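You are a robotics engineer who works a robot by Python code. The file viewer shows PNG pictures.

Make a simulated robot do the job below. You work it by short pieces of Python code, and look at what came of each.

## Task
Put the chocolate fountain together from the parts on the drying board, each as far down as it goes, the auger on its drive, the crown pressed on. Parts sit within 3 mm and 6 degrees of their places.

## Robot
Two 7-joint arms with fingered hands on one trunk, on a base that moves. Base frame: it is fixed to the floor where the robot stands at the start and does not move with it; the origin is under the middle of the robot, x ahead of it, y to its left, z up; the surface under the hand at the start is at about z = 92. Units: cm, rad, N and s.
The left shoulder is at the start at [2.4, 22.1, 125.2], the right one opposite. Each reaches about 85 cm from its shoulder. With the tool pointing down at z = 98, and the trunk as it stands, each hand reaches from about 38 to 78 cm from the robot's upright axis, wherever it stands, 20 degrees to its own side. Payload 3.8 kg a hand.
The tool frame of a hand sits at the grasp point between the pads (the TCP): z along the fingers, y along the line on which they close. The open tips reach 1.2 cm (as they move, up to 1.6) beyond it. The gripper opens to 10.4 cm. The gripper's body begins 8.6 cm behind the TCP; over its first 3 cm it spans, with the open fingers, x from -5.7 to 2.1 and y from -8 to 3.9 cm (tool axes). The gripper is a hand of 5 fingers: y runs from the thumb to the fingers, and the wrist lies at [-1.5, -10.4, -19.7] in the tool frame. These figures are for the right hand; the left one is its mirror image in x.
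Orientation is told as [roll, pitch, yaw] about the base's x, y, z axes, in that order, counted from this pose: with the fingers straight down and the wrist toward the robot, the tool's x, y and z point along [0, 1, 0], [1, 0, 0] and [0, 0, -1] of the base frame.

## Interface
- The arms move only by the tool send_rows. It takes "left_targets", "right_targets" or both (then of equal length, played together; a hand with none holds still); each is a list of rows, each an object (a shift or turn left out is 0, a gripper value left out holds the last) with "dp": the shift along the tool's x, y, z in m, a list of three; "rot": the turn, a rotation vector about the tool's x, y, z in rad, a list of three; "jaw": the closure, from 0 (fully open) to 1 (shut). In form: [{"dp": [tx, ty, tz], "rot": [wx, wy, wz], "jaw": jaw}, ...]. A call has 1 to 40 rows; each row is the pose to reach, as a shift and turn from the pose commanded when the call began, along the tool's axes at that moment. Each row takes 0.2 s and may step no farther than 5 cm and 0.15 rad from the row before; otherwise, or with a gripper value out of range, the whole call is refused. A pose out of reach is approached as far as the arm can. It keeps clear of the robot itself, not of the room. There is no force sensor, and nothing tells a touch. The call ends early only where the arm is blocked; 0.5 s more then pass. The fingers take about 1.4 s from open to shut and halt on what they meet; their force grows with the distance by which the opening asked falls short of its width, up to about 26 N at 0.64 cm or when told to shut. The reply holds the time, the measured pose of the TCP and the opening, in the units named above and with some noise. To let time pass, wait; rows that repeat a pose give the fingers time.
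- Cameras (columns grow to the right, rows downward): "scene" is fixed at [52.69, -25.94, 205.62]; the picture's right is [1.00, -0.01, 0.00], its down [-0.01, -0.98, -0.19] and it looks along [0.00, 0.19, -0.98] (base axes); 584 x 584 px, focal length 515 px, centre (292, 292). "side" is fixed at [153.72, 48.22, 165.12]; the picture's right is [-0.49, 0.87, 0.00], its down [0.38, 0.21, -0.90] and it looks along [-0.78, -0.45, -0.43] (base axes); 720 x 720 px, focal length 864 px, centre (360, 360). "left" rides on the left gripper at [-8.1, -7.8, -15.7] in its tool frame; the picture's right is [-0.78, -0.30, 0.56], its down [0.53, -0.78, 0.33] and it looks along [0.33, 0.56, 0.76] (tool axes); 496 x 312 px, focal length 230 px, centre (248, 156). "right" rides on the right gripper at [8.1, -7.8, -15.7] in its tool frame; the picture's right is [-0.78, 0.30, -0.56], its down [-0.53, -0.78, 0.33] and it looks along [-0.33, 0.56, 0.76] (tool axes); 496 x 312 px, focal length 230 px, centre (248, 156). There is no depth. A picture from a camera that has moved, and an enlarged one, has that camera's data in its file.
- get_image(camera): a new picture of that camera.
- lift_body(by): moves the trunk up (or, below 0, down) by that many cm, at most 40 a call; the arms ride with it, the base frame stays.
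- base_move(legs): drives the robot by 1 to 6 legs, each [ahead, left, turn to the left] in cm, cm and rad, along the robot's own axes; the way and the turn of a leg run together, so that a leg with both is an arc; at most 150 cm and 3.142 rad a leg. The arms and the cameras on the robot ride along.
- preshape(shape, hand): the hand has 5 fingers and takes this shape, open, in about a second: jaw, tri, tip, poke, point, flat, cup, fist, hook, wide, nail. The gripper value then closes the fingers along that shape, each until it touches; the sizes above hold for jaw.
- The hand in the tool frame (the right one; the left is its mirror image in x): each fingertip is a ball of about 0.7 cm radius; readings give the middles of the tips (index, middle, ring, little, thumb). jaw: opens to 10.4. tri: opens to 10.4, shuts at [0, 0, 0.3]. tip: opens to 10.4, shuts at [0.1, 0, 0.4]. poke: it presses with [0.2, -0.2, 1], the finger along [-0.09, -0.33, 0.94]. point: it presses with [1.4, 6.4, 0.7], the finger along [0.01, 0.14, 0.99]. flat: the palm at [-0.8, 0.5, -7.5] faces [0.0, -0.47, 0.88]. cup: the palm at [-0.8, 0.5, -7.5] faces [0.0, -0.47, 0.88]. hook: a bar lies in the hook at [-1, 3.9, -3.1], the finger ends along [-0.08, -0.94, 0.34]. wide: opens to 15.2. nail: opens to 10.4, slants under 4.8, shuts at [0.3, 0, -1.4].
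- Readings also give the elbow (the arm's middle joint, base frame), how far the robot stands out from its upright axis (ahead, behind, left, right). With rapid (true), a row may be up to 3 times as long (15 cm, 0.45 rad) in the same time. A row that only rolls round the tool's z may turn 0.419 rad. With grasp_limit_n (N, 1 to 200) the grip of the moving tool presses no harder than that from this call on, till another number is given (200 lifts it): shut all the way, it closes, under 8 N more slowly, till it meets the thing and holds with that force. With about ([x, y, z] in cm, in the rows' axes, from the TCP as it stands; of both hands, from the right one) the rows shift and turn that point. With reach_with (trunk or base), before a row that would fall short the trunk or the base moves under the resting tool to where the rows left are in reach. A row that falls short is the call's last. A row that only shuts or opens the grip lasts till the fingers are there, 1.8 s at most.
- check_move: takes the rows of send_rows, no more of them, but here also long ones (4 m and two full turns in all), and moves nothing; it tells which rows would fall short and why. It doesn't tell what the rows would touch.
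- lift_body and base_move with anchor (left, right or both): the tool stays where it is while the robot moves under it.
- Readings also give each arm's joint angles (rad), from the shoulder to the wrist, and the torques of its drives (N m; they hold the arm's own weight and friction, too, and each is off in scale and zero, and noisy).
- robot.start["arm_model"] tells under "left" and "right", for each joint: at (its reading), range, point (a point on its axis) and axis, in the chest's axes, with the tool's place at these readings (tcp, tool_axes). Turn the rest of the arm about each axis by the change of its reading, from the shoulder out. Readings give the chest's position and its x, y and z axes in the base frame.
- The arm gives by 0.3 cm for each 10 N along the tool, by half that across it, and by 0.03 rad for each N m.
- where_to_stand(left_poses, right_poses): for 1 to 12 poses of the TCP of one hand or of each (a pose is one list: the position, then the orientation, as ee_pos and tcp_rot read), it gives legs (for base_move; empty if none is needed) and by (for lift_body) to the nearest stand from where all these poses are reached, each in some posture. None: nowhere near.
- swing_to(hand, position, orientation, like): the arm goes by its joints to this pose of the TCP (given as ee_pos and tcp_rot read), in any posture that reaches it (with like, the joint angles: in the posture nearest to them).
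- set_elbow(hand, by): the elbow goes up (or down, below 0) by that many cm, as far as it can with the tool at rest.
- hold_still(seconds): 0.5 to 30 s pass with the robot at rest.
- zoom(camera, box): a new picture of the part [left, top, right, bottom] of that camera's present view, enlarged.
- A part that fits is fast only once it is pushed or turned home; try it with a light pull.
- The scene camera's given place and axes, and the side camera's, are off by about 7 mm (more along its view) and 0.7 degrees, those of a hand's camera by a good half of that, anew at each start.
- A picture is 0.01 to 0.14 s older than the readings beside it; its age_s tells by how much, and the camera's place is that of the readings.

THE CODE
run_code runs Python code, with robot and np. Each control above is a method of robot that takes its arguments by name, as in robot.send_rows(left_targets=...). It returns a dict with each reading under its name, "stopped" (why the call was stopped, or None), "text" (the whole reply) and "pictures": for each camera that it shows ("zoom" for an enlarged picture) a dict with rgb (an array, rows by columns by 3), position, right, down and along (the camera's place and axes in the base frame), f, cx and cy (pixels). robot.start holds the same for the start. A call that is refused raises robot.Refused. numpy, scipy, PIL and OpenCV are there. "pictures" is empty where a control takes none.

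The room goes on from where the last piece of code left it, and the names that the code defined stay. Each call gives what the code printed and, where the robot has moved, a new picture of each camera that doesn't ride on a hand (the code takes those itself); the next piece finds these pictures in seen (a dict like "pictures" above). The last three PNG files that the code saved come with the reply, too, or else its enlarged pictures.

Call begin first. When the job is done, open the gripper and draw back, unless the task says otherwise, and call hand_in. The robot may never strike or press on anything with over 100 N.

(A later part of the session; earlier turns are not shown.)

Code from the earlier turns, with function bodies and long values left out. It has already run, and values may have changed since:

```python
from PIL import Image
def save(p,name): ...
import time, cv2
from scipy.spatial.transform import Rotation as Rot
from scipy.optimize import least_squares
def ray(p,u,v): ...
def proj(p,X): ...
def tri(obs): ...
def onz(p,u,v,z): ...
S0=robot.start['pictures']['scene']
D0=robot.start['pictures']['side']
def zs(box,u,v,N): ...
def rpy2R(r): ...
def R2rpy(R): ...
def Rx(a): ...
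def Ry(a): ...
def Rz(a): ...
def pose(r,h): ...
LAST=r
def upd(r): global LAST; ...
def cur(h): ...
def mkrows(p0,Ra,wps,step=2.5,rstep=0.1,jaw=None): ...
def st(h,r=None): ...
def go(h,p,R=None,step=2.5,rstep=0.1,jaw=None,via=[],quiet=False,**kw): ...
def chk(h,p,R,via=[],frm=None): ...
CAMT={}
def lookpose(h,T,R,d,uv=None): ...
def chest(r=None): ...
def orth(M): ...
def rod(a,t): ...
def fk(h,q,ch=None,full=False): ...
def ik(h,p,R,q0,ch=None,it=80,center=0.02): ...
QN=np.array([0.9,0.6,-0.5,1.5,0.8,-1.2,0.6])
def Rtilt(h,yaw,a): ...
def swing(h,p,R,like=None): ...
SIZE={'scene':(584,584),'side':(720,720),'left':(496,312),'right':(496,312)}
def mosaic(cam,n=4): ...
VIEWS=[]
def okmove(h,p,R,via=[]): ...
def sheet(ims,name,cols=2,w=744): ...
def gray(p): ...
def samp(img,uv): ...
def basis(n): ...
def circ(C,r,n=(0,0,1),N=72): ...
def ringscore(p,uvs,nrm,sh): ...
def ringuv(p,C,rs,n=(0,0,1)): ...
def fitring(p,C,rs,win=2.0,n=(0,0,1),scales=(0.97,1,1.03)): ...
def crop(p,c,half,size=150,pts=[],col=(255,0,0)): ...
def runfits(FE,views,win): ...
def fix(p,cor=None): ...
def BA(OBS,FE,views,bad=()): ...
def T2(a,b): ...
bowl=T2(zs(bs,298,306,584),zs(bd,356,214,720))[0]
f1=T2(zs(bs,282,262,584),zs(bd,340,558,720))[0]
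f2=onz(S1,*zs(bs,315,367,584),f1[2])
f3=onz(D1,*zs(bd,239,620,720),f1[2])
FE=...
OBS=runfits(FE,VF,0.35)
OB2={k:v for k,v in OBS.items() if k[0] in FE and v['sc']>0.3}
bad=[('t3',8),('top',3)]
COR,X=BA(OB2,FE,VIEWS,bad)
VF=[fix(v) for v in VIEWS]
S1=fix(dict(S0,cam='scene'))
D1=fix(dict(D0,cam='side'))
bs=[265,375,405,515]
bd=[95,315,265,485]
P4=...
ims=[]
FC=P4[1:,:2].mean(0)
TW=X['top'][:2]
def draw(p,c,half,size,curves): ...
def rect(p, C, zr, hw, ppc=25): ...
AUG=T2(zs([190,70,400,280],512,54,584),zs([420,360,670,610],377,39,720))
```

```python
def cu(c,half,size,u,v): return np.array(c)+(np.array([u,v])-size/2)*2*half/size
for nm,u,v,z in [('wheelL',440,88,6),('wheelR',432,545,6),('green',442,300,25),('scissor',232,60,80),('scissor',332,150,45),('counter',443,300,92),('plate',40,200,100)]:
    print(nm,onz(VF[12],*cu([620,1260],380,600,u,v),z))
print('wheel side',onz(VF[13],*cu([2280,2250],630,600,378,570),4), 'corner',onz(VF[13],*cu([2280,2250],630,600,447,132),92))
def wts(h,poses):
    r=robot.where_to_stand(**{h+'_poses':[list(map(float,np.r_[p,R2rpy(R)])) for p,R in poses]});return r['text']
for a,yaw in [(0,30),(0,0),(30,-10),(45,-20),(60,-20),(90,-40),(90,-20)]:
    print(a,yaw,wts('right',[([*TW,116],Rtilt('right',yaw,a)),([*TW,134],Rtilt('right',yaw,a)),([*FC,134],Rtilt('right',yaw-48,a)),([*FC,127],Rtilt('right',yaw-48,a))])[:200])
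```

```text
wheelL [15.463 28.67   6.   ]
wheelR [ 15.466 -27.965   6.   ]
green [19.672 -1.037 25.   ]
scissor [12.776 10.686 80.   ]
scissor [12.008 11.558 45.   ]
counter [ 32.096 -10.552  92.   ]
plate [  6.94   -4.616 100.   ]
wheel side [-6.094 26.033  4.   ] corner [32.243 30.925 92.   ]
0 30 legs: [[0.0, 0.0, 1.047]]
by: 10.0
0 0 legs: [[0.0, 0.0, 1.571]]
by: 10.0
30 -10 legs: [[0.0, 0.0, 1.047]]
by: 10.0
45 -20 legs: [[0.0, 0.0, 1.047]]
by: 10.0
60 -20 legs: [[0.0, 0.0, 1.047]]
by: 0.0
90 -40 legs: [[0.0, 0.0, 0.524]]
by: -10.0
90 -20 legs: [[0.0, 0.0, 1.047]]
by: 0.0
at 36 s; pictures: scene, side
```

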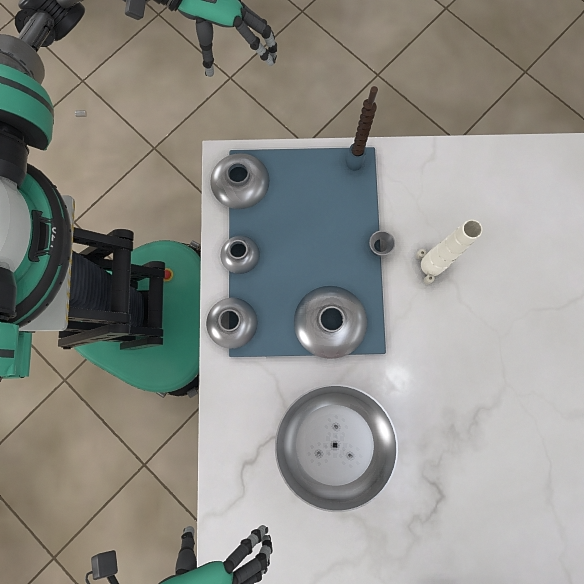

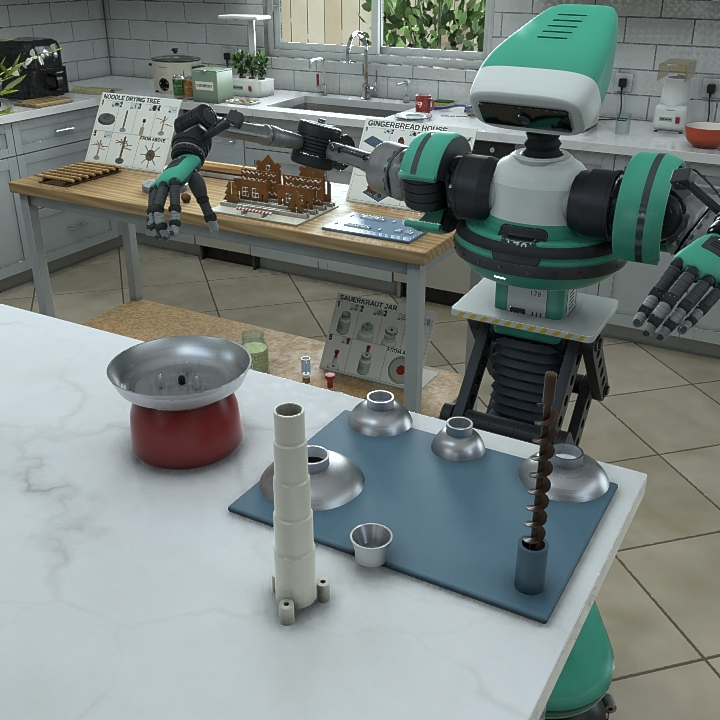

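```python
def snap(cam,box=None):
    if box is None: p=robot.get_image(camera=cam)['pictures'][cam]
    else: p=robot.zoom(camera=cam,box=[float(b) for b in box])['pictures']['zoom']
    p=dict(p,cam=cam);return fix(p)
q=LAST['left_joint angles']
for p,rpy in [((36,42,118),(0,0,-1.3)),((36,40,118),(-0.2,0.3,-1.0)),((34,42,118),(0,0.3,-0.9))]:
    R=rpy2R(rpy);print(R@CAMT['left'][1][:,2],p+R@CAMT['left'][0],ik('left',np.array(p),R,q),okmove('left',p,R))
p,R=(36,42,118),rpy2R((0,0,-1.3))
if okmove('left',p,R):
    go('left',p,R);m=fix(mosaic('left',2));save(m,'a.png')
```

```text
[ 0.47  -0.444 -0.763] [ 26.079  47.389 133.738] (array([-0.053,  1.483,  0.531,  1.67 ,  2.135, -1.733, -1.052]), np.float64(4.4938668397781776e-14), np.float64(8.646488185498168e-17), np.float64(0.27444209004768294)) True
[ 0.304 -0.147 -0.941] [ 30.607  39.461 136.595] (array([-0.034,  1.852,  0.264,  1.691,  2.24 , -1.578, -0.69 ]), np.float64(1.4210854715202004e-14), np.float64(2.647336588351412e-16), np.float64(0.42947126220437726)) True
[ 0.45  -0.029 -0.892] [ 25.873  39.182 135.354] (array([-0.196,  1.475,  0.742,  1.883,  1.839, -1.783, -0.546]), np.float64(7.105427357601002e-15), np.float64(1.4389875542529312e-16), np.float64(0.22454043085866404)) True
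left pos [35.98, 41.89, 118.22] rpy [0.001, 0.0, -1.3] gap 10.38 q [0.257, 1.407, 0.307, 1.672, 2.07, -1.805, -1.004] elb [5.88, 51.05, 121.87] stopped None
  err [-0.02 -0.11  0.22] 0.001
at 39 s; pictures: scene, side, a.png
```

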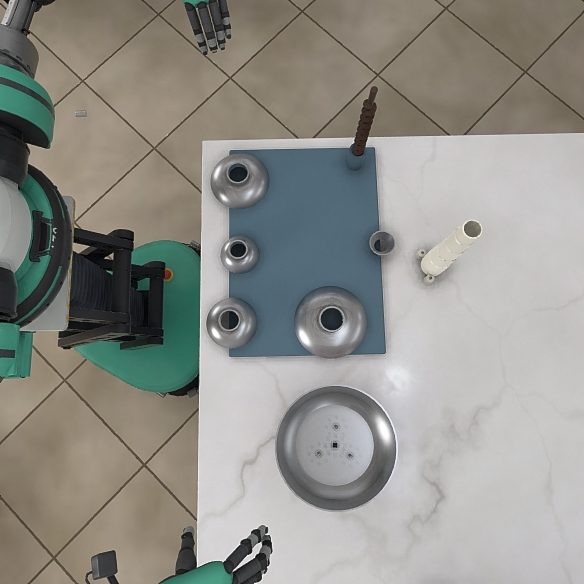

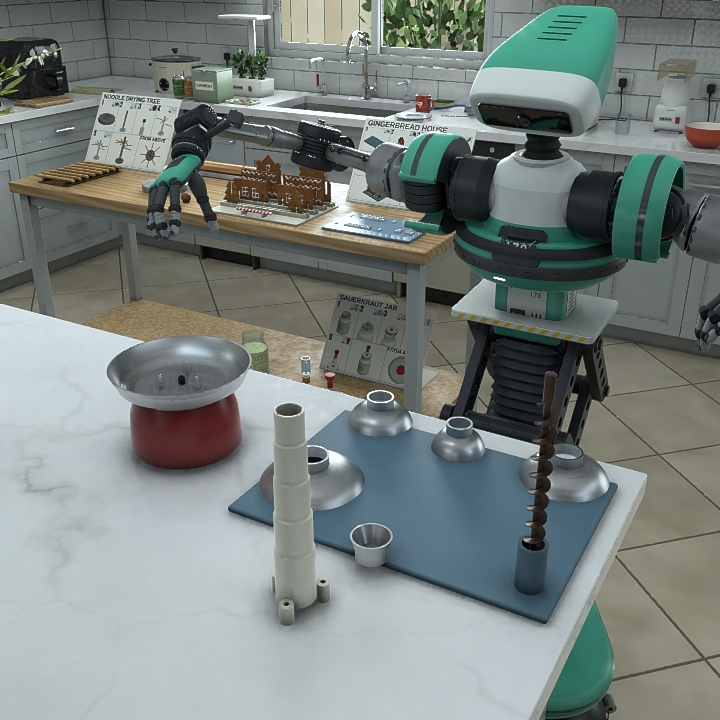

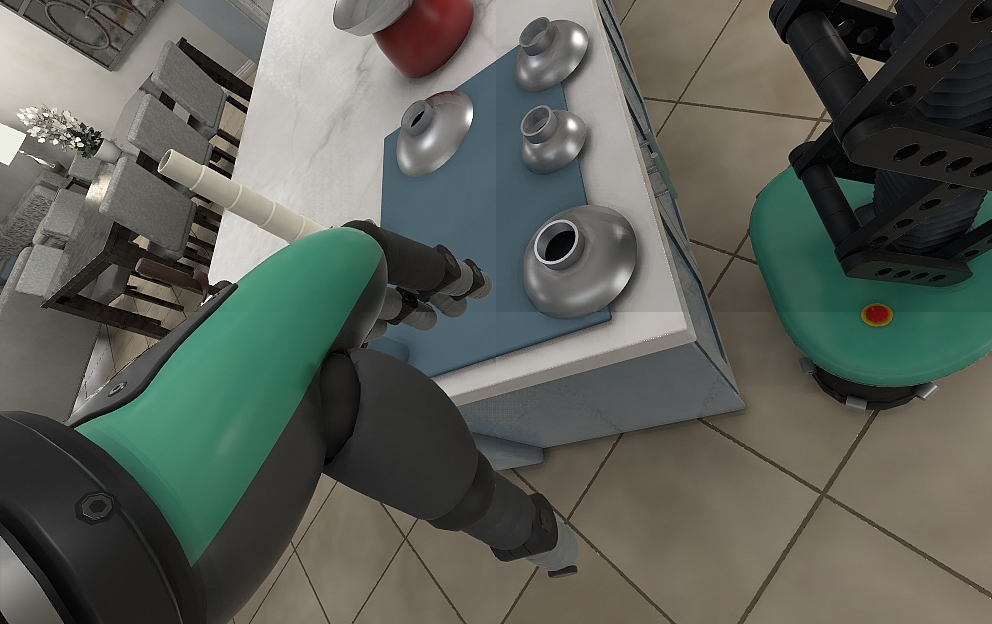

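```python
for nm,u,v,z in [('cab',745,408,0),('cab2',690,240,0),('base',750,220,20),('base',765,285,20),('base',800,355,20),('wheel',803,365,6),('towel',677,195,45),('towel',677,195,65),('handle',712,295,60)]:
    print(nm,onz(m,u,v,z))
save(snap('left',[300,0,450,150]),'a.png')
CH0=chest()
def chs(x,y,hd,dz=0): return (np.array([x,y,dz])+Rz(hd)@CH0[0],Rz(hd)@CH0[1])
def tryseq(h,poses,ch,q=None):
    q=QN if q is None else q;out=[]
    for p,R in poses:
        q,e,er,mg=ik(h,np.array(p,float),R,q,ch,50);out.append(f'{e:.1f}/{mg:.2f}/{q[3]:.1f}')
    return ' '.join(out)
for stand in [(0,0,0,0),(6,-8,0,0),(6,-8,0,10),(3,0,30,0),(3,0,30,10),(0,0,45,10)]:
    for a,yaw in [(0,30),(45,0),(60,-10),(75,-20),(90,-20)]:
        print(stand,a,yaw,tryseq('right',[([*TW,113],Rtilt('right',yaw,a)),([*TW,130],Rtilt('right',yaw,a)),([*FC,130],Rtilt('right',yaw-48,a)),([*FC,124],Rtilt('right',yaw-48,a))],chs(*stand)))
```

```text
cab [36.897 21.122  0.   ]
cab2 [ 36.918 -31.722   0.   ]
base [ 20.94  -19.232  20.   ]
base [23.082 -1.428 20.   ]
base [21.812 16.4   20.   ]
wheel [21.503 15.111  6.   ]
towel [ 32.902 -16.945  45.   ]
towel [31.332 -2.518 65.   ]
handle [31.433 14.603 60.   ]
(0, 0, 0, 0) 0 30 13.3/0.30/0.3 16.4/0.31/0.3 0.0/0.37/1.2 0.0/0.51/1.3
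(0, 0, 0, 0) 45 0 11.0/0.31/0.3 12.6/0.31/0.3 0.0/0.68/1.6 0.0/0.78/1.7
(0, 0, 0, 0) 60 -10 9.2/0.31/0.3 9.9/0.31/0.3 0.0/0.68/1.8 0.0/0.61/1.9
(0, 0, 0, 0) 75 -20 6.2/0.35/0.4 6.0/0.10/0.1 58.5/0.01/0.4 0.5/0.01/2.0
(0, 0, 0, 0) 90 -20 7.9/0.01/0.0 5.9/0.27/0.3 0.0/0.49/2.0 0.0/0.48/2.0
(6, -8, 0, 0) 0 30 9.7/0.18/0.3 13.0/0.20/0.3 0.0/0.30/1.6 0.0/0.44/1.7
(6, -8, 0, 0) 45 0 5.7/0.26/0.3 7.9/0.28/0.3 0.0/0.54/2.0 0.0/0.44/2.1
(6, -8, 0, 0) 60 -10 2.5/0.30/0.4 4.0/0.01/0.0 3.3/0.01/2.1 3.5/0.01/2.2
(6, -8, 0, 0) 75 -20 0.0/0.35/0.6 0.0/0.38/0.6 0.0/0.23/2.3 0.0/0.19/2.3
(6, -8, 0, 0) 90 -20 0.0/0.21/0.4 0.0/0.45/0.7 0.0/0.18/2.3 0.0/0.18/2.3
(6, -8, 0, 10) 0 30 9.9/0.19/0.3 10.8/0.20/0.3 0.0/0.40/1.8 0.0/0.55/1.8
(6, -8, 0, 10) 45 0 7.5/0.26/0.3 6.4/0.30/0.4 0.0/0.40/2.1 0.0/0.37/2.1
(6, -8, 0, 10) 60 -10 5.2/0.29/0.4 2.4/0.31/0.3 0.0/0.26/2.3 0.0/0.26/2.3
(6, -8, 0, 10) 75 -20 2.0/0.20/0.3 0.0/0.43/0.6 0.0/0.19/2.3 0.0/0.22/2.3
(6, -8, 0, 10) 90 -20 5.2/0.03/0.1 99.5/0.01/0.0 68.9/0.01/0.0 104.9/0.01/0.0
(3, 0, 30, 0) 0 30 0.0/0.62/0.7 2.4/0.11/0.1 8.9/0.01/1.7 8.9/0.01/1.8
(3, 0, 30, 0) 45 0 0.0/0.93/1.0 0.0/0.72/0.8 0.0/0.35/2.0 0.0/0.28/2.1
(3, 0, 30, 0) 60 -10 0.0/1.11/1.2 0.0/0.88/1.1 0.0/0.31/2.2 0.0/0.24/2.3
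(3, 0, 30, 0) 75 -20 0.0/1.02/1.4 0.0/1.06/1.4 0.0/0.14/2.4 0.0/0.10/2.4
(3, 0, 30, 0) 90 -20 0.0/0.94/1.3 0.0/0.99/1.4 0.0/0.10/2.4 0.0/0.10/2.4
(3, 0, 30, 10) 0 30 0.0/0.67/0.7 0.0/0.37/0.4 0.0/0.45/1.9 0.0/0.44/2.0
(3, 0, 30, 10) 45 0 0.0/0.92/1.0 0.0/0.84/1.0 0.0/0.35/2.2 0.0/0.32/2.2
(3, 0, 30, 10) 60 -10 0.0/1.05/1.1 0.0/1.03/1.2 0.0/0.21/2.3 0.0/0.21/2.3
(3, 0, 30, 10) 75 -20 0.0/0.98/1.2 0.0/1.05/1.4 0.0/0.10/2.4 0.0/0.13/2.4
(3, 0, 30, 10) 90 -20 0.0/0.79/1.1 0.0/1.02/1.4 0.0/0.12/2.4 0.0/0.19/2.3
(0, 0, 45, 10) 0 30 0.0/0.86/0.9 0.0/0.59/0.7 0.0/0.23/1.9 0.0/0.18/2.0
(0, 0, 45, 10) 45 0 0.0/1.02/1.1 0.0/0.87/1.1 0.0/0.41/2.1 0.0/0.39/2.1
(0, 0, 45, 10) 60 -10 0.0/1.16/1.2 0.0/1.14/1.3 0.0/0.28/2.2 0.0/0.28/2.2
(0, 0, 45, 10) 75 -20 0.0/1.22/1.3 0.0/1.03/1.5 0.0/0.16/2.4 0.0/0.19/2.3
(0, 0, 45, 10) 90 -20 0.0/0.92/1.2 0.0/1.05/1.5 0.0/0.18/2.3 0.0/0.25/2.3
at 39 s; pictures: a.png
```

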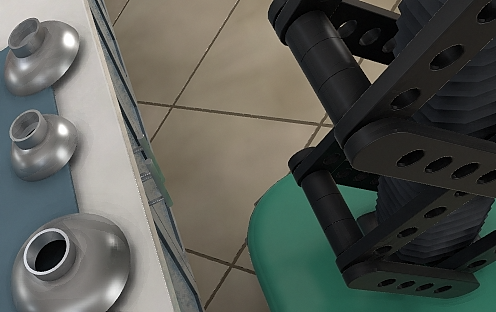

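```python
for stand in [(0,0,29,0),(0,-6,29,0),(0,-10,29,0)]:
    for a,yaw in [(60,-5),(75,-15),(75,-5)]:
        print(stand,a,yaw,tryseq('right',[([*TW,113],Rtilt('right',yaw,a)),([*TW,130],Rtilt('right',yaw,a)),([*FC,130],Rtilt('right',yaw-48,a)),([*FC,124],Rtilt('right',yaw-48,a))],chs(*stand)))
go('left',(40,36,124),rpy2R((-0.4,-0.2,-0.5)))
r=upd(robot.base_move(legs=[[0,0,0.506]]));print(r['text'])
def checkcam(h,names):
    m=fix(mosaic(h,3))
    for n in names:
        C,rs=X[n],FE[n][1];o=fitring(m,C,rs,1.0)
        if o:
            d=(C-m['position'])@m['along'];e=(o['uv']-proj(m,C))*d/m['f'];print(n,round(o['sc'],2),'err world',e[0]*m['right']+e[1]*m['down'])
    return m
m=checkcam('right',['t1','crown','f1','f2','top']);Image.fromarray(m['rgb']).resize((744,468)).save('a.png')
```

```text
(0, 0, 29, 0) 60 -5 0.0/0.82/0.9 0.0/0.66/0.7 0.0/0.44/2.1 0.0/0.37/2.1
(0, 0, 29, 0) 75 -15 0.0/0.98/1.1 0.0/1.04/1.1 0.0/0.27/2.2 0.0/0.23/2.3
(0, 0, 29, 0) 75 -5 0.0/0.78/0.8 0.0/0.78/0.8 0.0/0.37/2.1 0.0/0.33/2.2
(0, -6, 29, 0) 60 -5 0.0/0.78/0.8 0.0/0.61/0.6 0.0/0.32/2.2 0.0/0.25/2.3
(0, -6, 29, 0) 75 -15 0.0/0.89/1.0 0.0/0.94/1.0 0.0/0.16/2.4 0.0/0.12/2.4
(0, -6, 29, 0) 75 -5 0.0/0.76/0.8 0.0/0.76/0.8 0.0/0.23/2.3 0.0/0.19/2.3
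(0, -10, 29, 0) 60 -5 0.0/0.71/0.7 0.0/0.51/0.5 0.0/0.26/2.3 0.0/0.18/2.3
(0, -10, 29, 0) 75 -15 0.0/0.83/1.0 0.0/0.86/1.0 0.0/0.11/2.4 0.0/0.06/2.5
(0, -10, 29, 0) 75 -5 0.0/0.70/0.7 0.0/0.70/0.7 0.0/0.16/2.3 0.0/0.12/2.4
left pos [40.13, 35.81, 123.84] rpy [-0.401, -0.193, -0.497] gap 10.38 q [0.222, 1.323, 0.449, 1.782, 2.014, -1.487, -0.091] elb [5.87, 50.72, 119.59] stopped None
  err [ 0.13 -0.19 -0.16] 0.0076
t: 43.3
left_ee_pos: [17.63, 50.89, 123.79]
left_tcp_rot: [-0.4, -0.193, 0.008]
left_finger_gap: 10.38
left_shape: jaw
left_fingertips: [[-0.64, 5.82, 0.3], [1.1, 5.93, 0.41], [2.76, 6.04, -0.01], [4.32, 5.63, -1.83], [-0.01, -5.97, 0.19]]
left_joint angles: [0.222, 1.321, 0.449, 1.782, 2.014, -1.489, -0.093]
left_joint torques: [7.62, 17.37, 6.04, 0.49, 0.59, 0.81, -0.05]
left_elbow: [-19.62, 47.31, 119.94]
right_ee_pos: [59.94, -21.47, 122.13]
right_tcp_rot: [0.398, -0.201, 0.511]
right_finger_gap: 10.31
right_shape: jaw
right_fingertips: [[0.52, 5.64, 0.41], [-1.13, 5.92, 0.39], [-2.68, 5.91, 0.03], [-4.37, 5.51, -1.79], [-0.06, -5.96, 0.23]]
right_joint angles: [1.332, 1.859, -1.009, 1.719, 2.161, -1.03, -0.075]
right_joint torques: [5.66, 4.37, 6.91, -0.07, 0.63, 1.07, 0.02]
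right_elbow: [22.16, -45.76, 128.43]
trunk travel left (down, up): [-32.4, 13.3]
robot x, y, heading: [-0.24, 0.14, 0.504]
stands out: [49.3, 37.0, 56.7, 62.4]
chest position: [-1.35, -0.85, 125.23]
chest axes: [[0.8727, 0.4858, -0.0481], [-0.4864, 0.8738, 0.0002], [0.0421, 0.0232, 0.9988]]
t1 0.62 err world [ 0.215 -0.049  0.167]
crown 0.45 err world [ 0.209 -0.087  0.143]
f1 0.5 err world [ 0.2   -0.078  0.139]
f2 0.5 err world [ 0.192 -0.053  0.145]
top 0.56 err world [ 0.051 -0.116 -0.011]
at 43 s; pictures: scene, side, a.png
```

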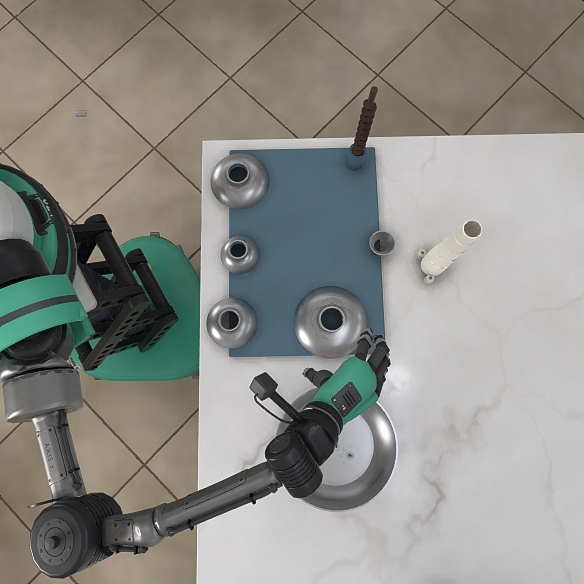

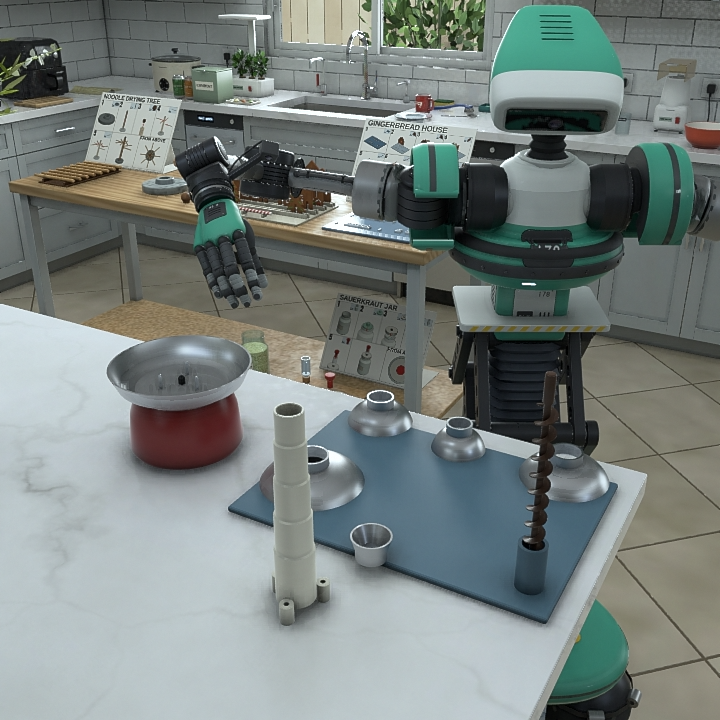

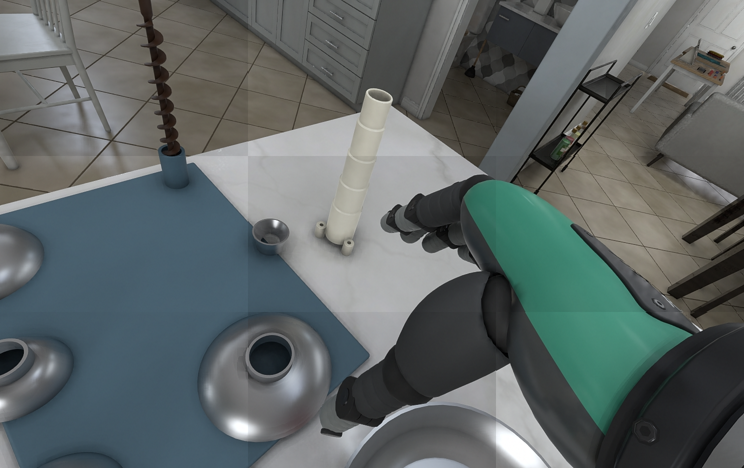

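```python
upd(robot.preshape(shape='tri',hand='right'))
RG=Rtilt('right',-8,72);GP=np.r_[TW,113.0]
ap=RG[:,2].copy();ap[2]=0;ap/=np.linalg.norm(ap)
p=GP-9*ap
if okmove('right',p,RG) and okmove('right',GP,RG,via=[(p,RG)]):
    go('right',p,RG,jaw=0.15)
    upd(robot.hold_still(seconds=0.5));print(LAST['right_fingertips'])
    m=checkcam('right',['t1','crown','f1','f2','top']);Image.fromarray(m['rgb']).resize((992,624)).save('a.png')
```

```text
right pos [82.34, -9.12, 113.02] rpy [1.254, -0.002, -0.138] gap 8.8 q [1.145, 1.133, -1.052, 0.97, 2.477, -0.504, 0.192] elb [37.51, -33.5, 119.75] stopped None
  err [0.036 0.23  0.02 ] 0.0037
[[0.9, 5.06, 0.46], [-0.85, 5.02, 0.44], [-2.44, -0.62, -5.55], [-3.59, -0.8, -6.09], [0.04, -5.24, 0.36]]
f1 0.41 err world [ 0.084 -0.209 -0.108]
f2 0.41 err world [ 0.058 -0.133 -0.064]
top 0.6 err world [-0.087 -0.216 -0.314]
at 48 s; pictures: scene, side, a.png
```

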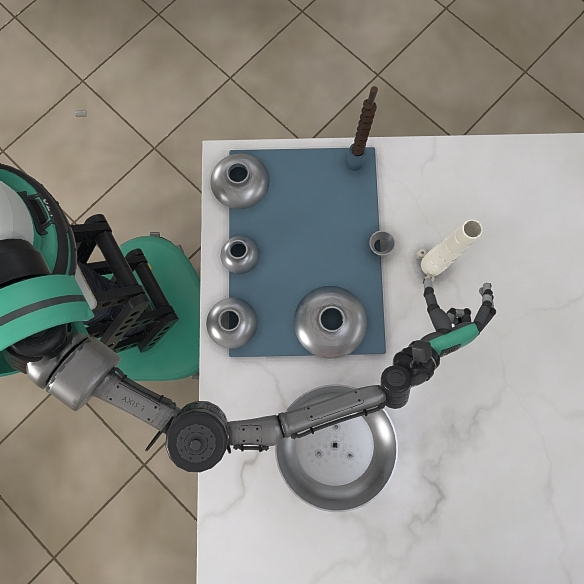

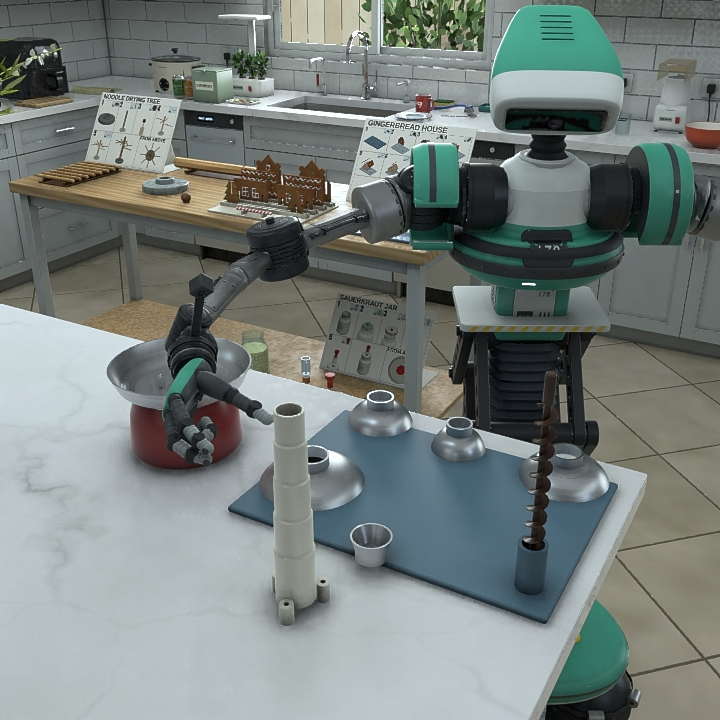

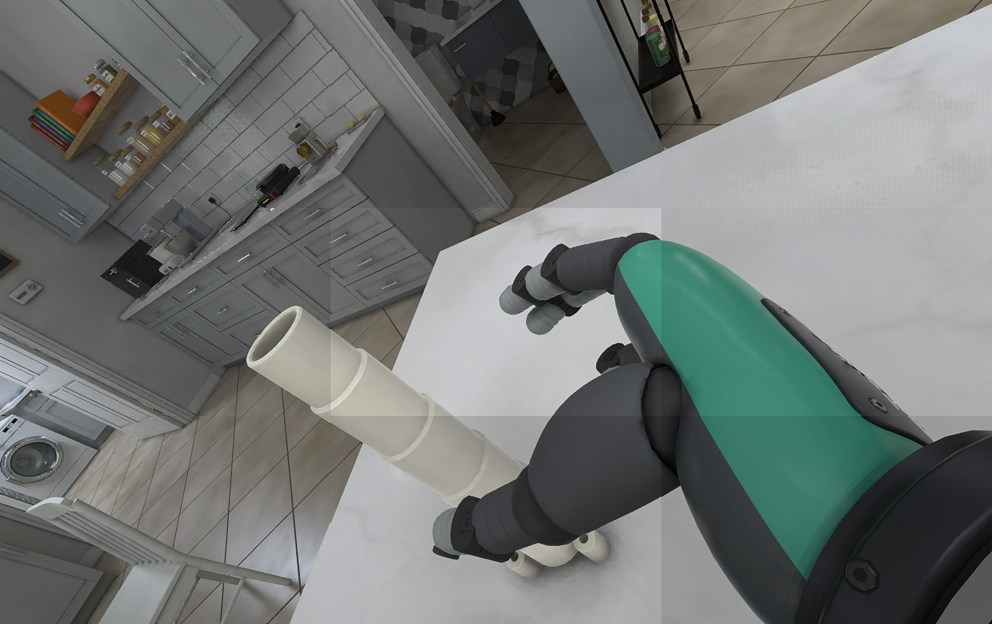

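```python
def zat(cam,C,hw):
    # enlarged picture round the world point C, hw cm to each side
    p=snap(cam);c=proj(p,C);r=hw*p['f']/((np.array(C)-p['position'])@p['along']);W,H=SIZE[cam]
    rx,ry=r*W/min(W,H),r*H/min(W,H);rx=min(rx,W/2);ry=min(ry,H/2)
    cx=np.clip(c[0],rx,W-rx);cy=np.clip(c[1],ry,H-ry)
    return snap(cam,[cx-rx,cy-ry,cx+rx,cy+ry])
def tips(h):
    p,R=cur(h);return p+np.array(LAST[h+'_fingertips'])@R.T
def grip(h,jaw,n=1,**kw):
    row={'dp':[0,0,0],'rot':[0,0,0],'jaw':float(jaw)}
    r=upd(robot.send_rows(**{h+'_targets':[row]*n},**kw));print('gap',r[h+'_finger_gap'],'tips',r[h+'_fingertips'],r['stopped']);return r
def mark(p,Ps,col=(255,0,0)):
    im=np.array(p['rgb']).copy()
    for u in proj(p,np.atleast_2d(Ps)):
        if np.all(np.abs(u)<5000): cv2.circle(im,(int(round(u[0]-.5)),int(round(u[1]-.5))),1,col,-1)
    return im
def row(ims,name,h=None):
    h=h or max(i.shape[0] for i in ims)
    Image.fromarray(np.hstack([cv2.resize(i,(int(i.shape[1]*h/i.shape[0]),h),interpolation=cv2.INTER_AREA if h<i.shape[0] else cv2.INTER_CUBIC) for i in ims])).save(name)
go('right',GP+[0,-0.1,0],RG,step=1.2)
grip('right',0.45,2)
print(tips('right'))
row([mark(zat(c,GP,8),tips('right')) for c in('scene','side','right')],'a.png',450)
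```

```text
right pos [83.58, -0.83, 113.01] rpy [1.258, 0.004, -0.141] gap 8.8 q [1.255, 0.967, -1.154, 0.922, 2.316, -0.398, 0.36] elb [39.42, -29.28, 119.48] stopped None
  err [ 0.024 -0.293  0.01 ] 0.0044
gap 5.59 tips [[0.84, 3.56, 0.44], [-1.0, 3.5, 0.39], [-2.44, -0.62, -5.55], [-3.6, -0.79, -6.2], [0.05, -3.62, 0.33]] None
[[ 87.222  -0.65  113.62 ]
 [ 87.07   -1.249 111.885]
 [ 82.136  -6.704 112.359]
 [ 81.827  -7.646 111.456]
 [ 80.062   0.015 112.931]]
at 52 s; pictures: scene, side, a.png
```

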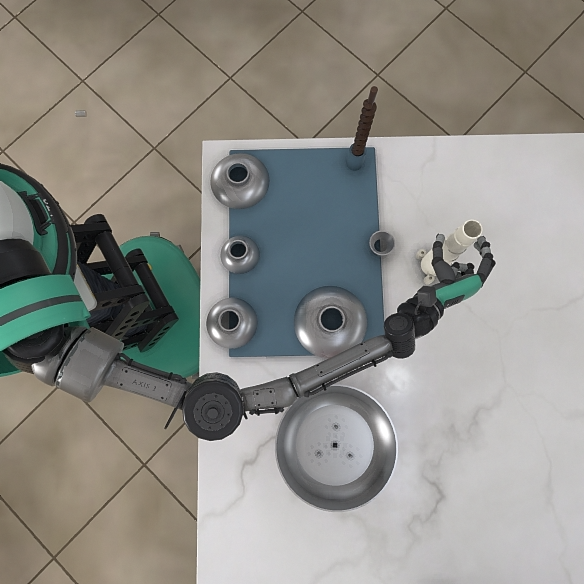

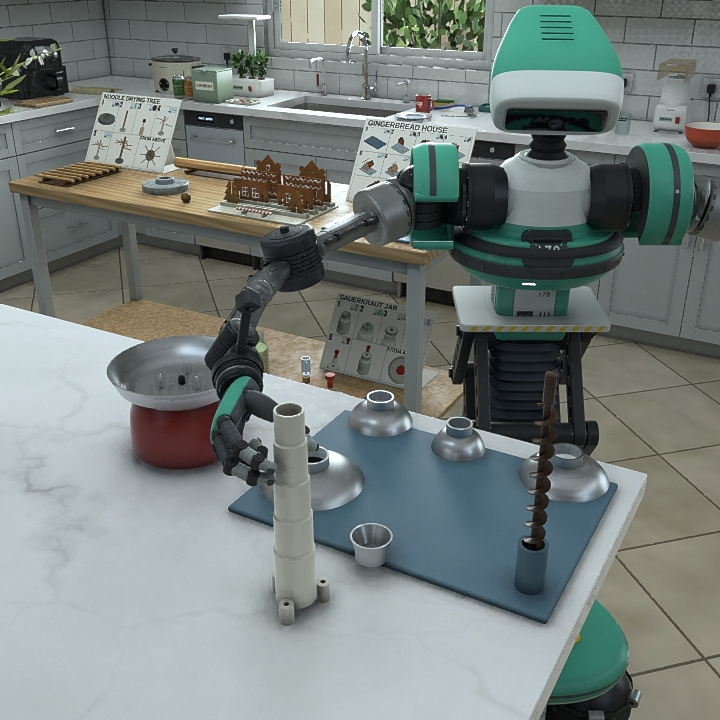

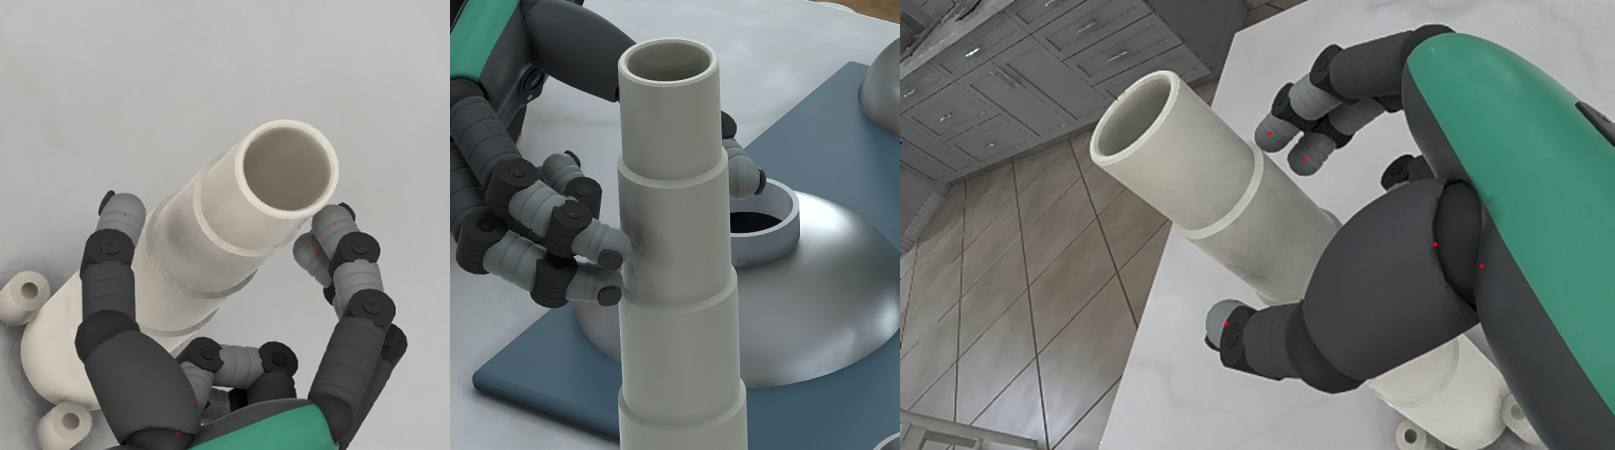

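```python
def rel(h,d,rot=(0,0,0),n=1,jaw=None,about=None,quiet=False,**kw):
    # shift d (cm) and turn rot (deg, rotation vector), both in base axes, from the commanded pose; about = world point
    p,R=cur(h);rows=[];rv=np.radians(np.array(rot,float));d=np.array(d,float)
    for i in range(1,n+1):
        s=i/n;dd=d*s
        if about is not None: dd=dd+(Rot.from_rotvec(rv*s).as_matrix()-np.eye(3))@(p-np.array(about))
        rw={'dp':(R.T@dd/100).tolist(),'rot':(R.T@rv*s).tolist()}
        if jaw is not None: rw['jaw']=float(jaw)
        rows.append(rw)
    r=upd(robot.send_rows(**{h+'_targets':rows},**kw))
    if not quiet: st(h)
    return r
rel('right',[0,0.15,0])
grip('right',0.58,2)
grip('right',1.0,3,grasp_limit_n=20)
st('right')
def topfit(C,cams=('scene','side'),rs=(1.5,1.72),win=1.0,n=(0,0,1),hw=5):
    obs=[];ims=[]
    for c in cams:
        p=zat(c,C,hw);o=fitring(p,C,rs,win,n)
        if o: obs.append((p,*o['uv']));hf=np.ptp(o['pts'][-1],axis=0).max()*0.8;ims.append(crop(p,o['uv'],hf,200,o['pts']))
    return tri(obs),ims
print(topfit(X['top'])[0])
row([mark(zat(c,GP,8),tips('right')) for c in('scene','side','right')],'a.png',450)
```

```text
right pos [83.67, -0.51, 112.93] rpy [1.258, 0.004, -0.141] gap 5.69 q [1.257, 0.96, -1.154, 0.916, 2.313, -0.396, 0.36] elb [39.49, -28.81, 119.72] stopped None
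gap 4.38 tips [[0.89, 2.97, 0.37], [-0.87, 2.77, 0.49], [-2.44, -0.62, -5.55], [-3.69, -0.85, -6.09], [-0.01, -2.91, 0.31]] None
gap 3.31 tips [[0.72, 2.4, 0.39], [-0.97, 2.43, 0.29], [-2.52, -0.68, -6.03], [-3.59, -0.78, -6.73], [0.02, -2.4, 0.18]] None
right pos [83.67, -0.51, 112.95] rpy [1.258, 0.002, -0.141] gap 3.31 q [1.257, 0.96, -1.154, 0.916, 2.313, -0.396, 0.36] elb [39.49, -28.81, 119.72] stopped None
(array([ 83.496,  -0.552, 119.686]), array([0.01, 0.01]))
at 55 s; pictures: scene, side, a.png
```

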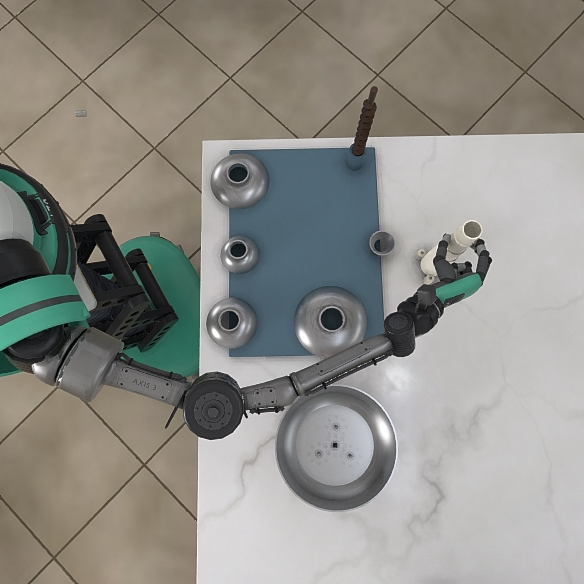

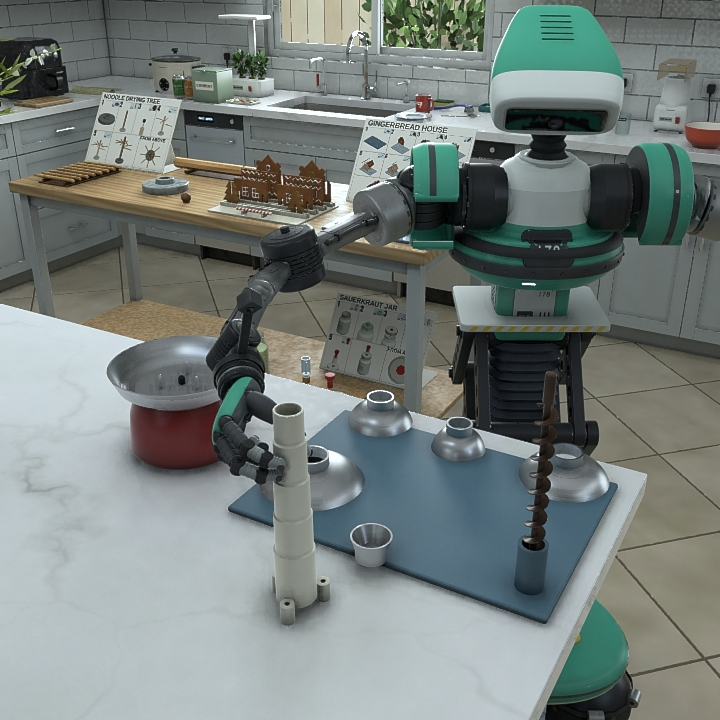

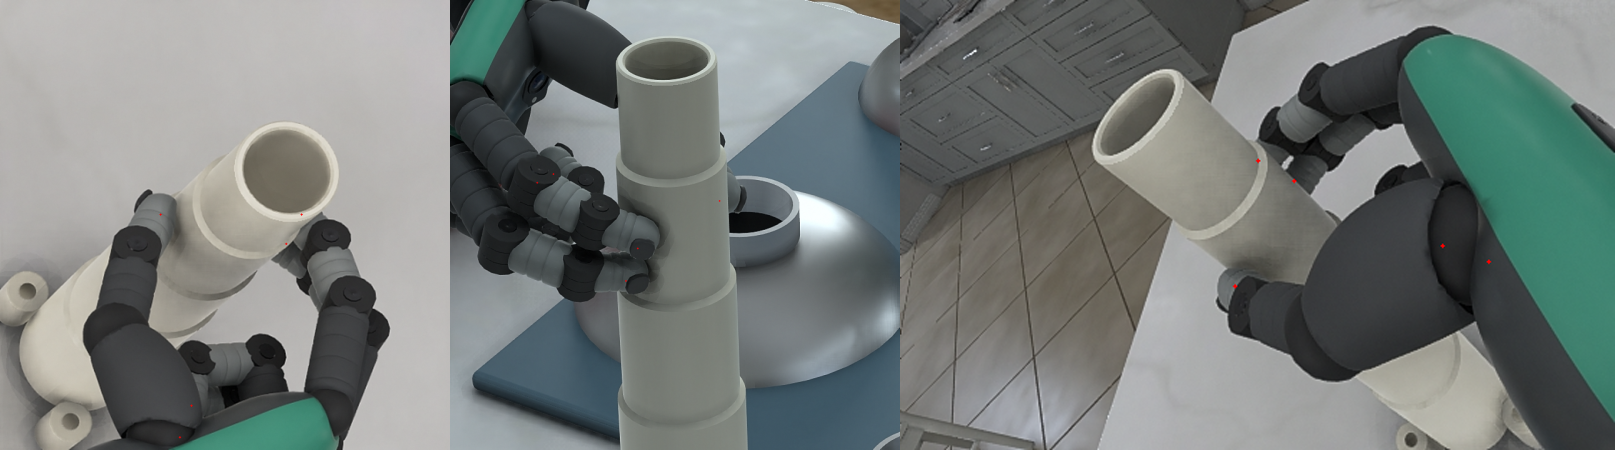

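```python
HT=27.6;FH=2.72
TPTS={'top':(np.array([0,0,HT]),(1.5,1.72))}
for i in range(3): TPTS[f'f{i}']=(np.array([3.4*np.cos(i*2*np.pi/3),3.4*np.sin(i*2*np.pi/3),FH]),(0.335,0.89))
def tilt(R): return np.degrees(R[:2,2])
def yawof(R): return np.degrees(np.arctan2(R[1,0],R[0,0]))
def towerfit(t0,Rt0,cams=('scene','side'),win=0.8,minsc=0.33,extra=[],skip=()):
    obs=[];ims=[]
    for c in cams:
        pics={'top':zat(c,t0+Rt0@TPTS['top'][0],5),'f':zat(c,t0+Rt0@np.array([0,0,1.5]),7)}
        for n,(L,rs) in TPTS.items():
            p=pics['top' if n=='top' else 'f'];o=fitring(p,t0+Rt0@L,rs,win,Rt0[:,2],scales=(1,))
            if o is None: continue
            good=o['sc']>minsc and abs(o['rs'][0]-rs[0])<0.1 and abs(o['rs'][1]-rs[1])<0.15 and (c,n) not in skip
            hf=np.ptp(o['pts'][-1],axis=0).max()*0.9;im=crop(p,o['uv'],hf,130,[x[::2] for x in o['pts']]);cv2.putText(im,f"{c} {n} {o['sc']:.2f}",(1,10),0,0.38,(0,255,0) if good else (255,0,0),1);ims.append(im)
            if good: obs.append((p,L,o['uv'],c,n))
    def res(x):
        t=t0+x[:3];R=Rot.from_rotvec(x[3:]).as_matrix()@Rt0;r=[]
        for p,L,uv,c,n in obs:
            Xw=t+R@L;r.append((proj(p,Xw)-uv)*((Xw-p['position'])@p['along'])/p['f']/(0.03 if c in('scene','side') else 0.15))
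        r.append(x/np.array([1,1,1,.05,.05,.05]));return np.concatenate(r)
    o=least_squares(res,np.zeros(6),loss='soft_l1');t=t0+o.x[:3];R=Rot.from_rotvec(o.x[3:]).as_matrix()@Rt0
    print('tower foot',t,'tilt',tilt(R),'yaw',round(yawof(R),2),'res',[(c,n,round(float(np.linalg.norm(e)),1)) for (_,_,_,c,n),e in zip(obs,res(o.x)[:-6].reshape(-1,2))])
    return t,R,ims
pg,Rg=cur('right')
TWL=(Rg.T@(np.r_[TW,92.0]-pg),Rg.T@Rz(133.4))
def held(L,h='right'):
    p,R=cur(h);return p+R@L[0],R@L[1]
def inhand(t,Rt,h='right'):
    p,R=cur(h);return R.T@(t-p),R.T@Rt
rel('right',[0,0,4],n=5);upd(robot.hold_still(seconds=1))
print(held(TWL)[0])
t,Rt,ims=towerfit(*held(TWL),win=1.2);row(ims,'a.png')
```

```text
right pos [83.61, -0.41, 116.86] rpy [1.258, 0.004, -0.141] gap 3.28 q [1.407, 1.002, -1.302, 0.96, 2.285, -0.403, 0.487] elb [39.59, -29.62, 121.54] stopped None
[83.505 -0.311 95.91 ]
tower foot [83.536  0.136 95.998] tilt [-0.219 -1.731] yaw 134.07 res [('scene', 'top', 0.5), ('scene', 'f0', 0.8), ('scene', 'f1', 0.6), ('side', 'top', 1.5), ('side', 'f0', 0.9), ('side', 'f2', 0.3)]
at 57 s; pictures: scene, side, a.png
```

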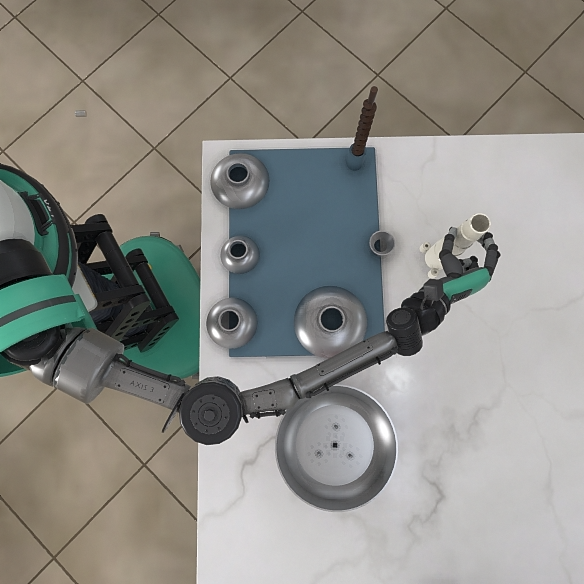

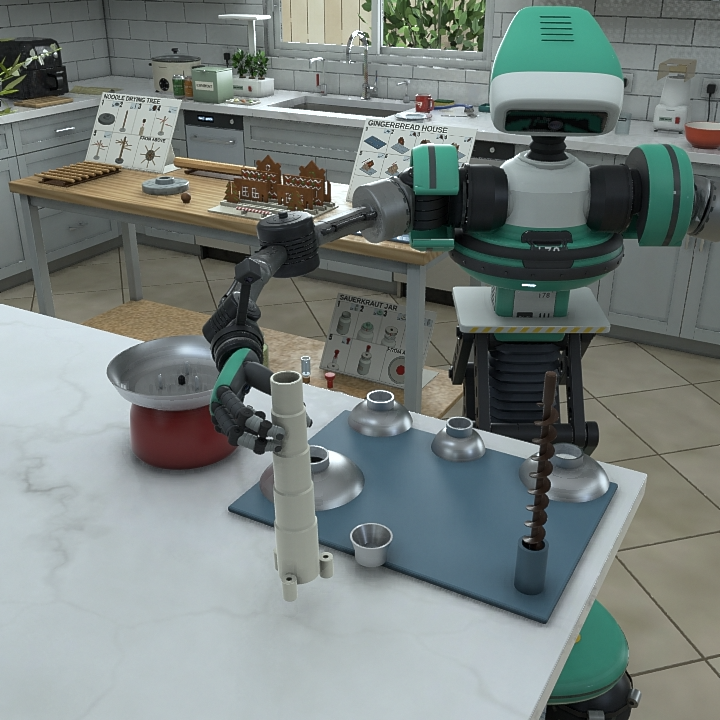

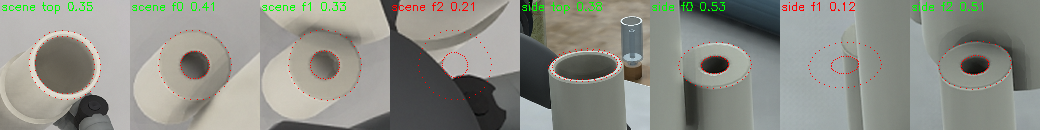

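```python
TWL=inhand(t,Rt)
def handfor(L,t,Rt):
    R=Rt@L[1].T;return np.array(t)-R@L[0],R
PY=85.2
w1=handfor(TWL,np.r_[TW,111],Rz(133));w2=handfor(TWL,np.r_[FC,111],Rz(PY))
print(w1[0],w2[0])
if okmove('right',*w2,via=[w1]):
    go('right',*w1,step=1.5);go('right',*w2,step=1.5,rstep=0.05);upd(robot.hold_still(seconds=1))
    print(held(TWL)[0],LAST['right_fingertips'])
    t,Rt,ims=towerfit(*held(TWL),win=1.2);row(ims,'a.png')
```

```text
[ 83.762  -0.336 131.868] [ 60.263 -37.447 131.868]
right pos [83.93, -0.45, 131.98] rpy [1.233, 0.005, -0.159] gap 3.28 q [1.785, 0.934, -1.433, 0.85, 2.011, -0.628, 0.819] elb [40.22, -27.9, 128.78] stopped None
  err [ 0.168 -0.114  0.112] 0.0057
right pos [59.95, -37.34, 132.16] rpy [1.225, 0.003, -0.993] gap 3.28 q [2.124, 2.234, -1.426, 2.143, 1.026, -1.021, 1.833] elb [12.72, -46.68, 118.19] stopped None
  err [-0.313  0.107  0.292] 0.0027
[ 59.614 -37.311 111.293] [[0.8, 2.32, 0.43], [-0.8, 2.27, 0.32], [-2.44, -0.41, -6.57], [-3.73, -0.64, -6.97], [0.1, -2.37, 0.19]]
tower foot [ 60.214 -36.932 111.065] tilt [-0.538 -1.109] yaw 84.06 res [('scene', 'top', 0.0), ('scene', 'f0', 0.7), ('side', 'f0', 0.5), ('side', 'f2', 0.2)]
at 67 s; pictures: scene, side, a.png
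```

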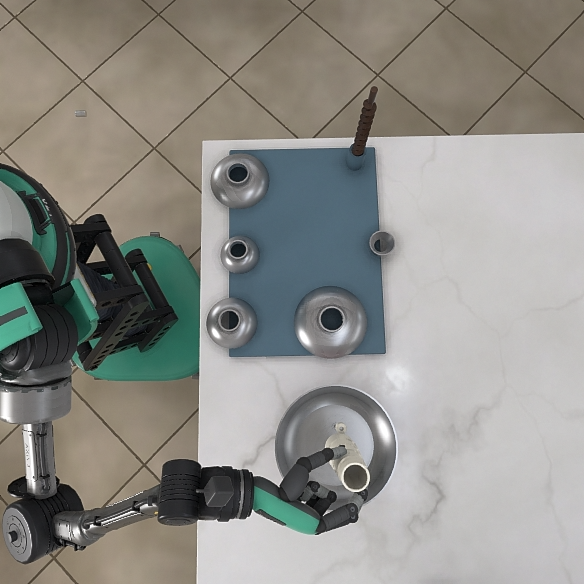

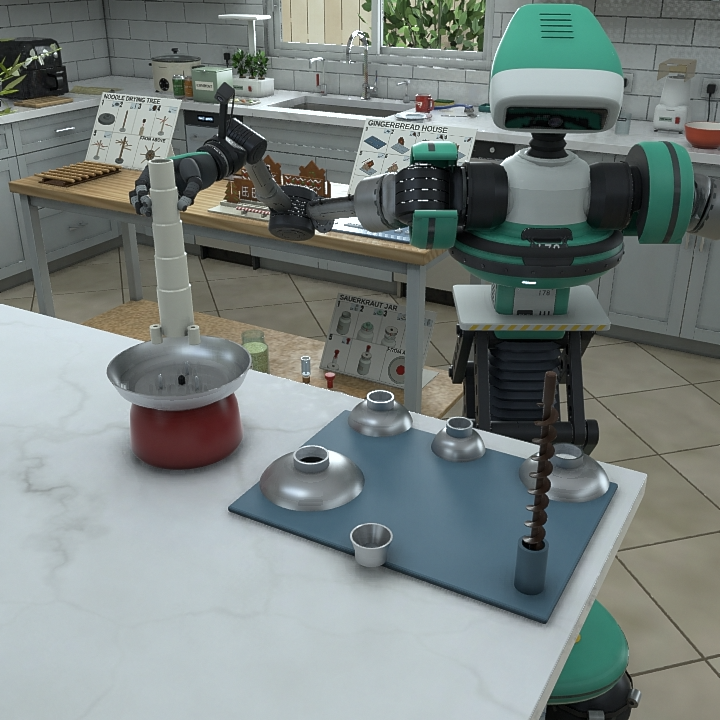

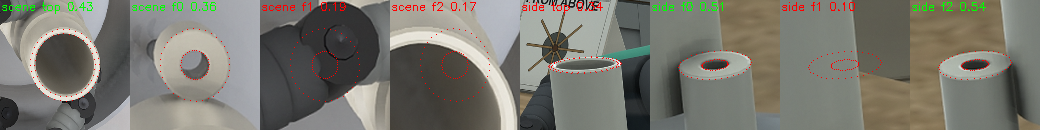

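```python
def servo(t,Rt,t1,Rt1,h='right',n=None,**kw):
    rv=np.degrees(Rot.from_matrix(Rt1@Rt.T).as_rotvec());d=np.array(t1)-t
    n=n or max(2,int(np.linalg.norm(d)/0.8)+1,int(np.linalg.norm(rv)/3)+1)
    return rel(h,d,rv,n,about=t,**kw)
for z in (107.0,106.2):
    TWL=inhand(t,Rt)
    servo(t,Rt,np.r_[FC,z],Rz(PY));upd(robot.hold_still(seconds=1))
    print('pred',held(TWL)[0])
    t,Rt,ims=towerfit(*held(TWL),win=0.7,minsc=0.3)
row(ims,'a.png')
row([zat(c,np.r_[FC,106],6.5)['rgb'] for c in('scene','side')],'b.png',700)
```

```text
right pos [59.92, -37.42, 128.07] rpy [1.205, -0.014, -0.975] gap 3.25 q [2.114, 2.311, -1.515, 2.178, 0.99, -0.918, 1.813] elb [10.66, -46.32, 116.71] stopped None
pred [ 60.094 -37.533 106.971]
tower foot [ 60.442 -37.506 106.936] tilt [-1.196  0.298] yaw 85.47 res [('scene', 'top', 1.2), ('scene', 'f0', 0.8), ('side', 'top', 3.5), ('side', 'f0', 0.4), ('side', 'f2', 0.5)]
right pos [60.21, -37.19, 127.39] rpy [1.191, 0.006, -0.975] gap 3.2 q [2.103, 2.302, -1.522, 2.169, 0.995, -0.929, 1.82] elb [10.86, -46.23, 117.14] stopped None
pred [ 60.253 -37.094 106.249]
tower foot [ 60.138 -37.32  106.204] tilt [0.341 0.066] yaw 85.73 res [('scene', 'top', 1.1), ('scene', 'f0', 0.6), ('side', 'top', 2.2), ('side', 'f0', 0.3), ('side', 'f2', 0.4)]
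at 72 s; pictures: scene, side, a.png, b.png
```

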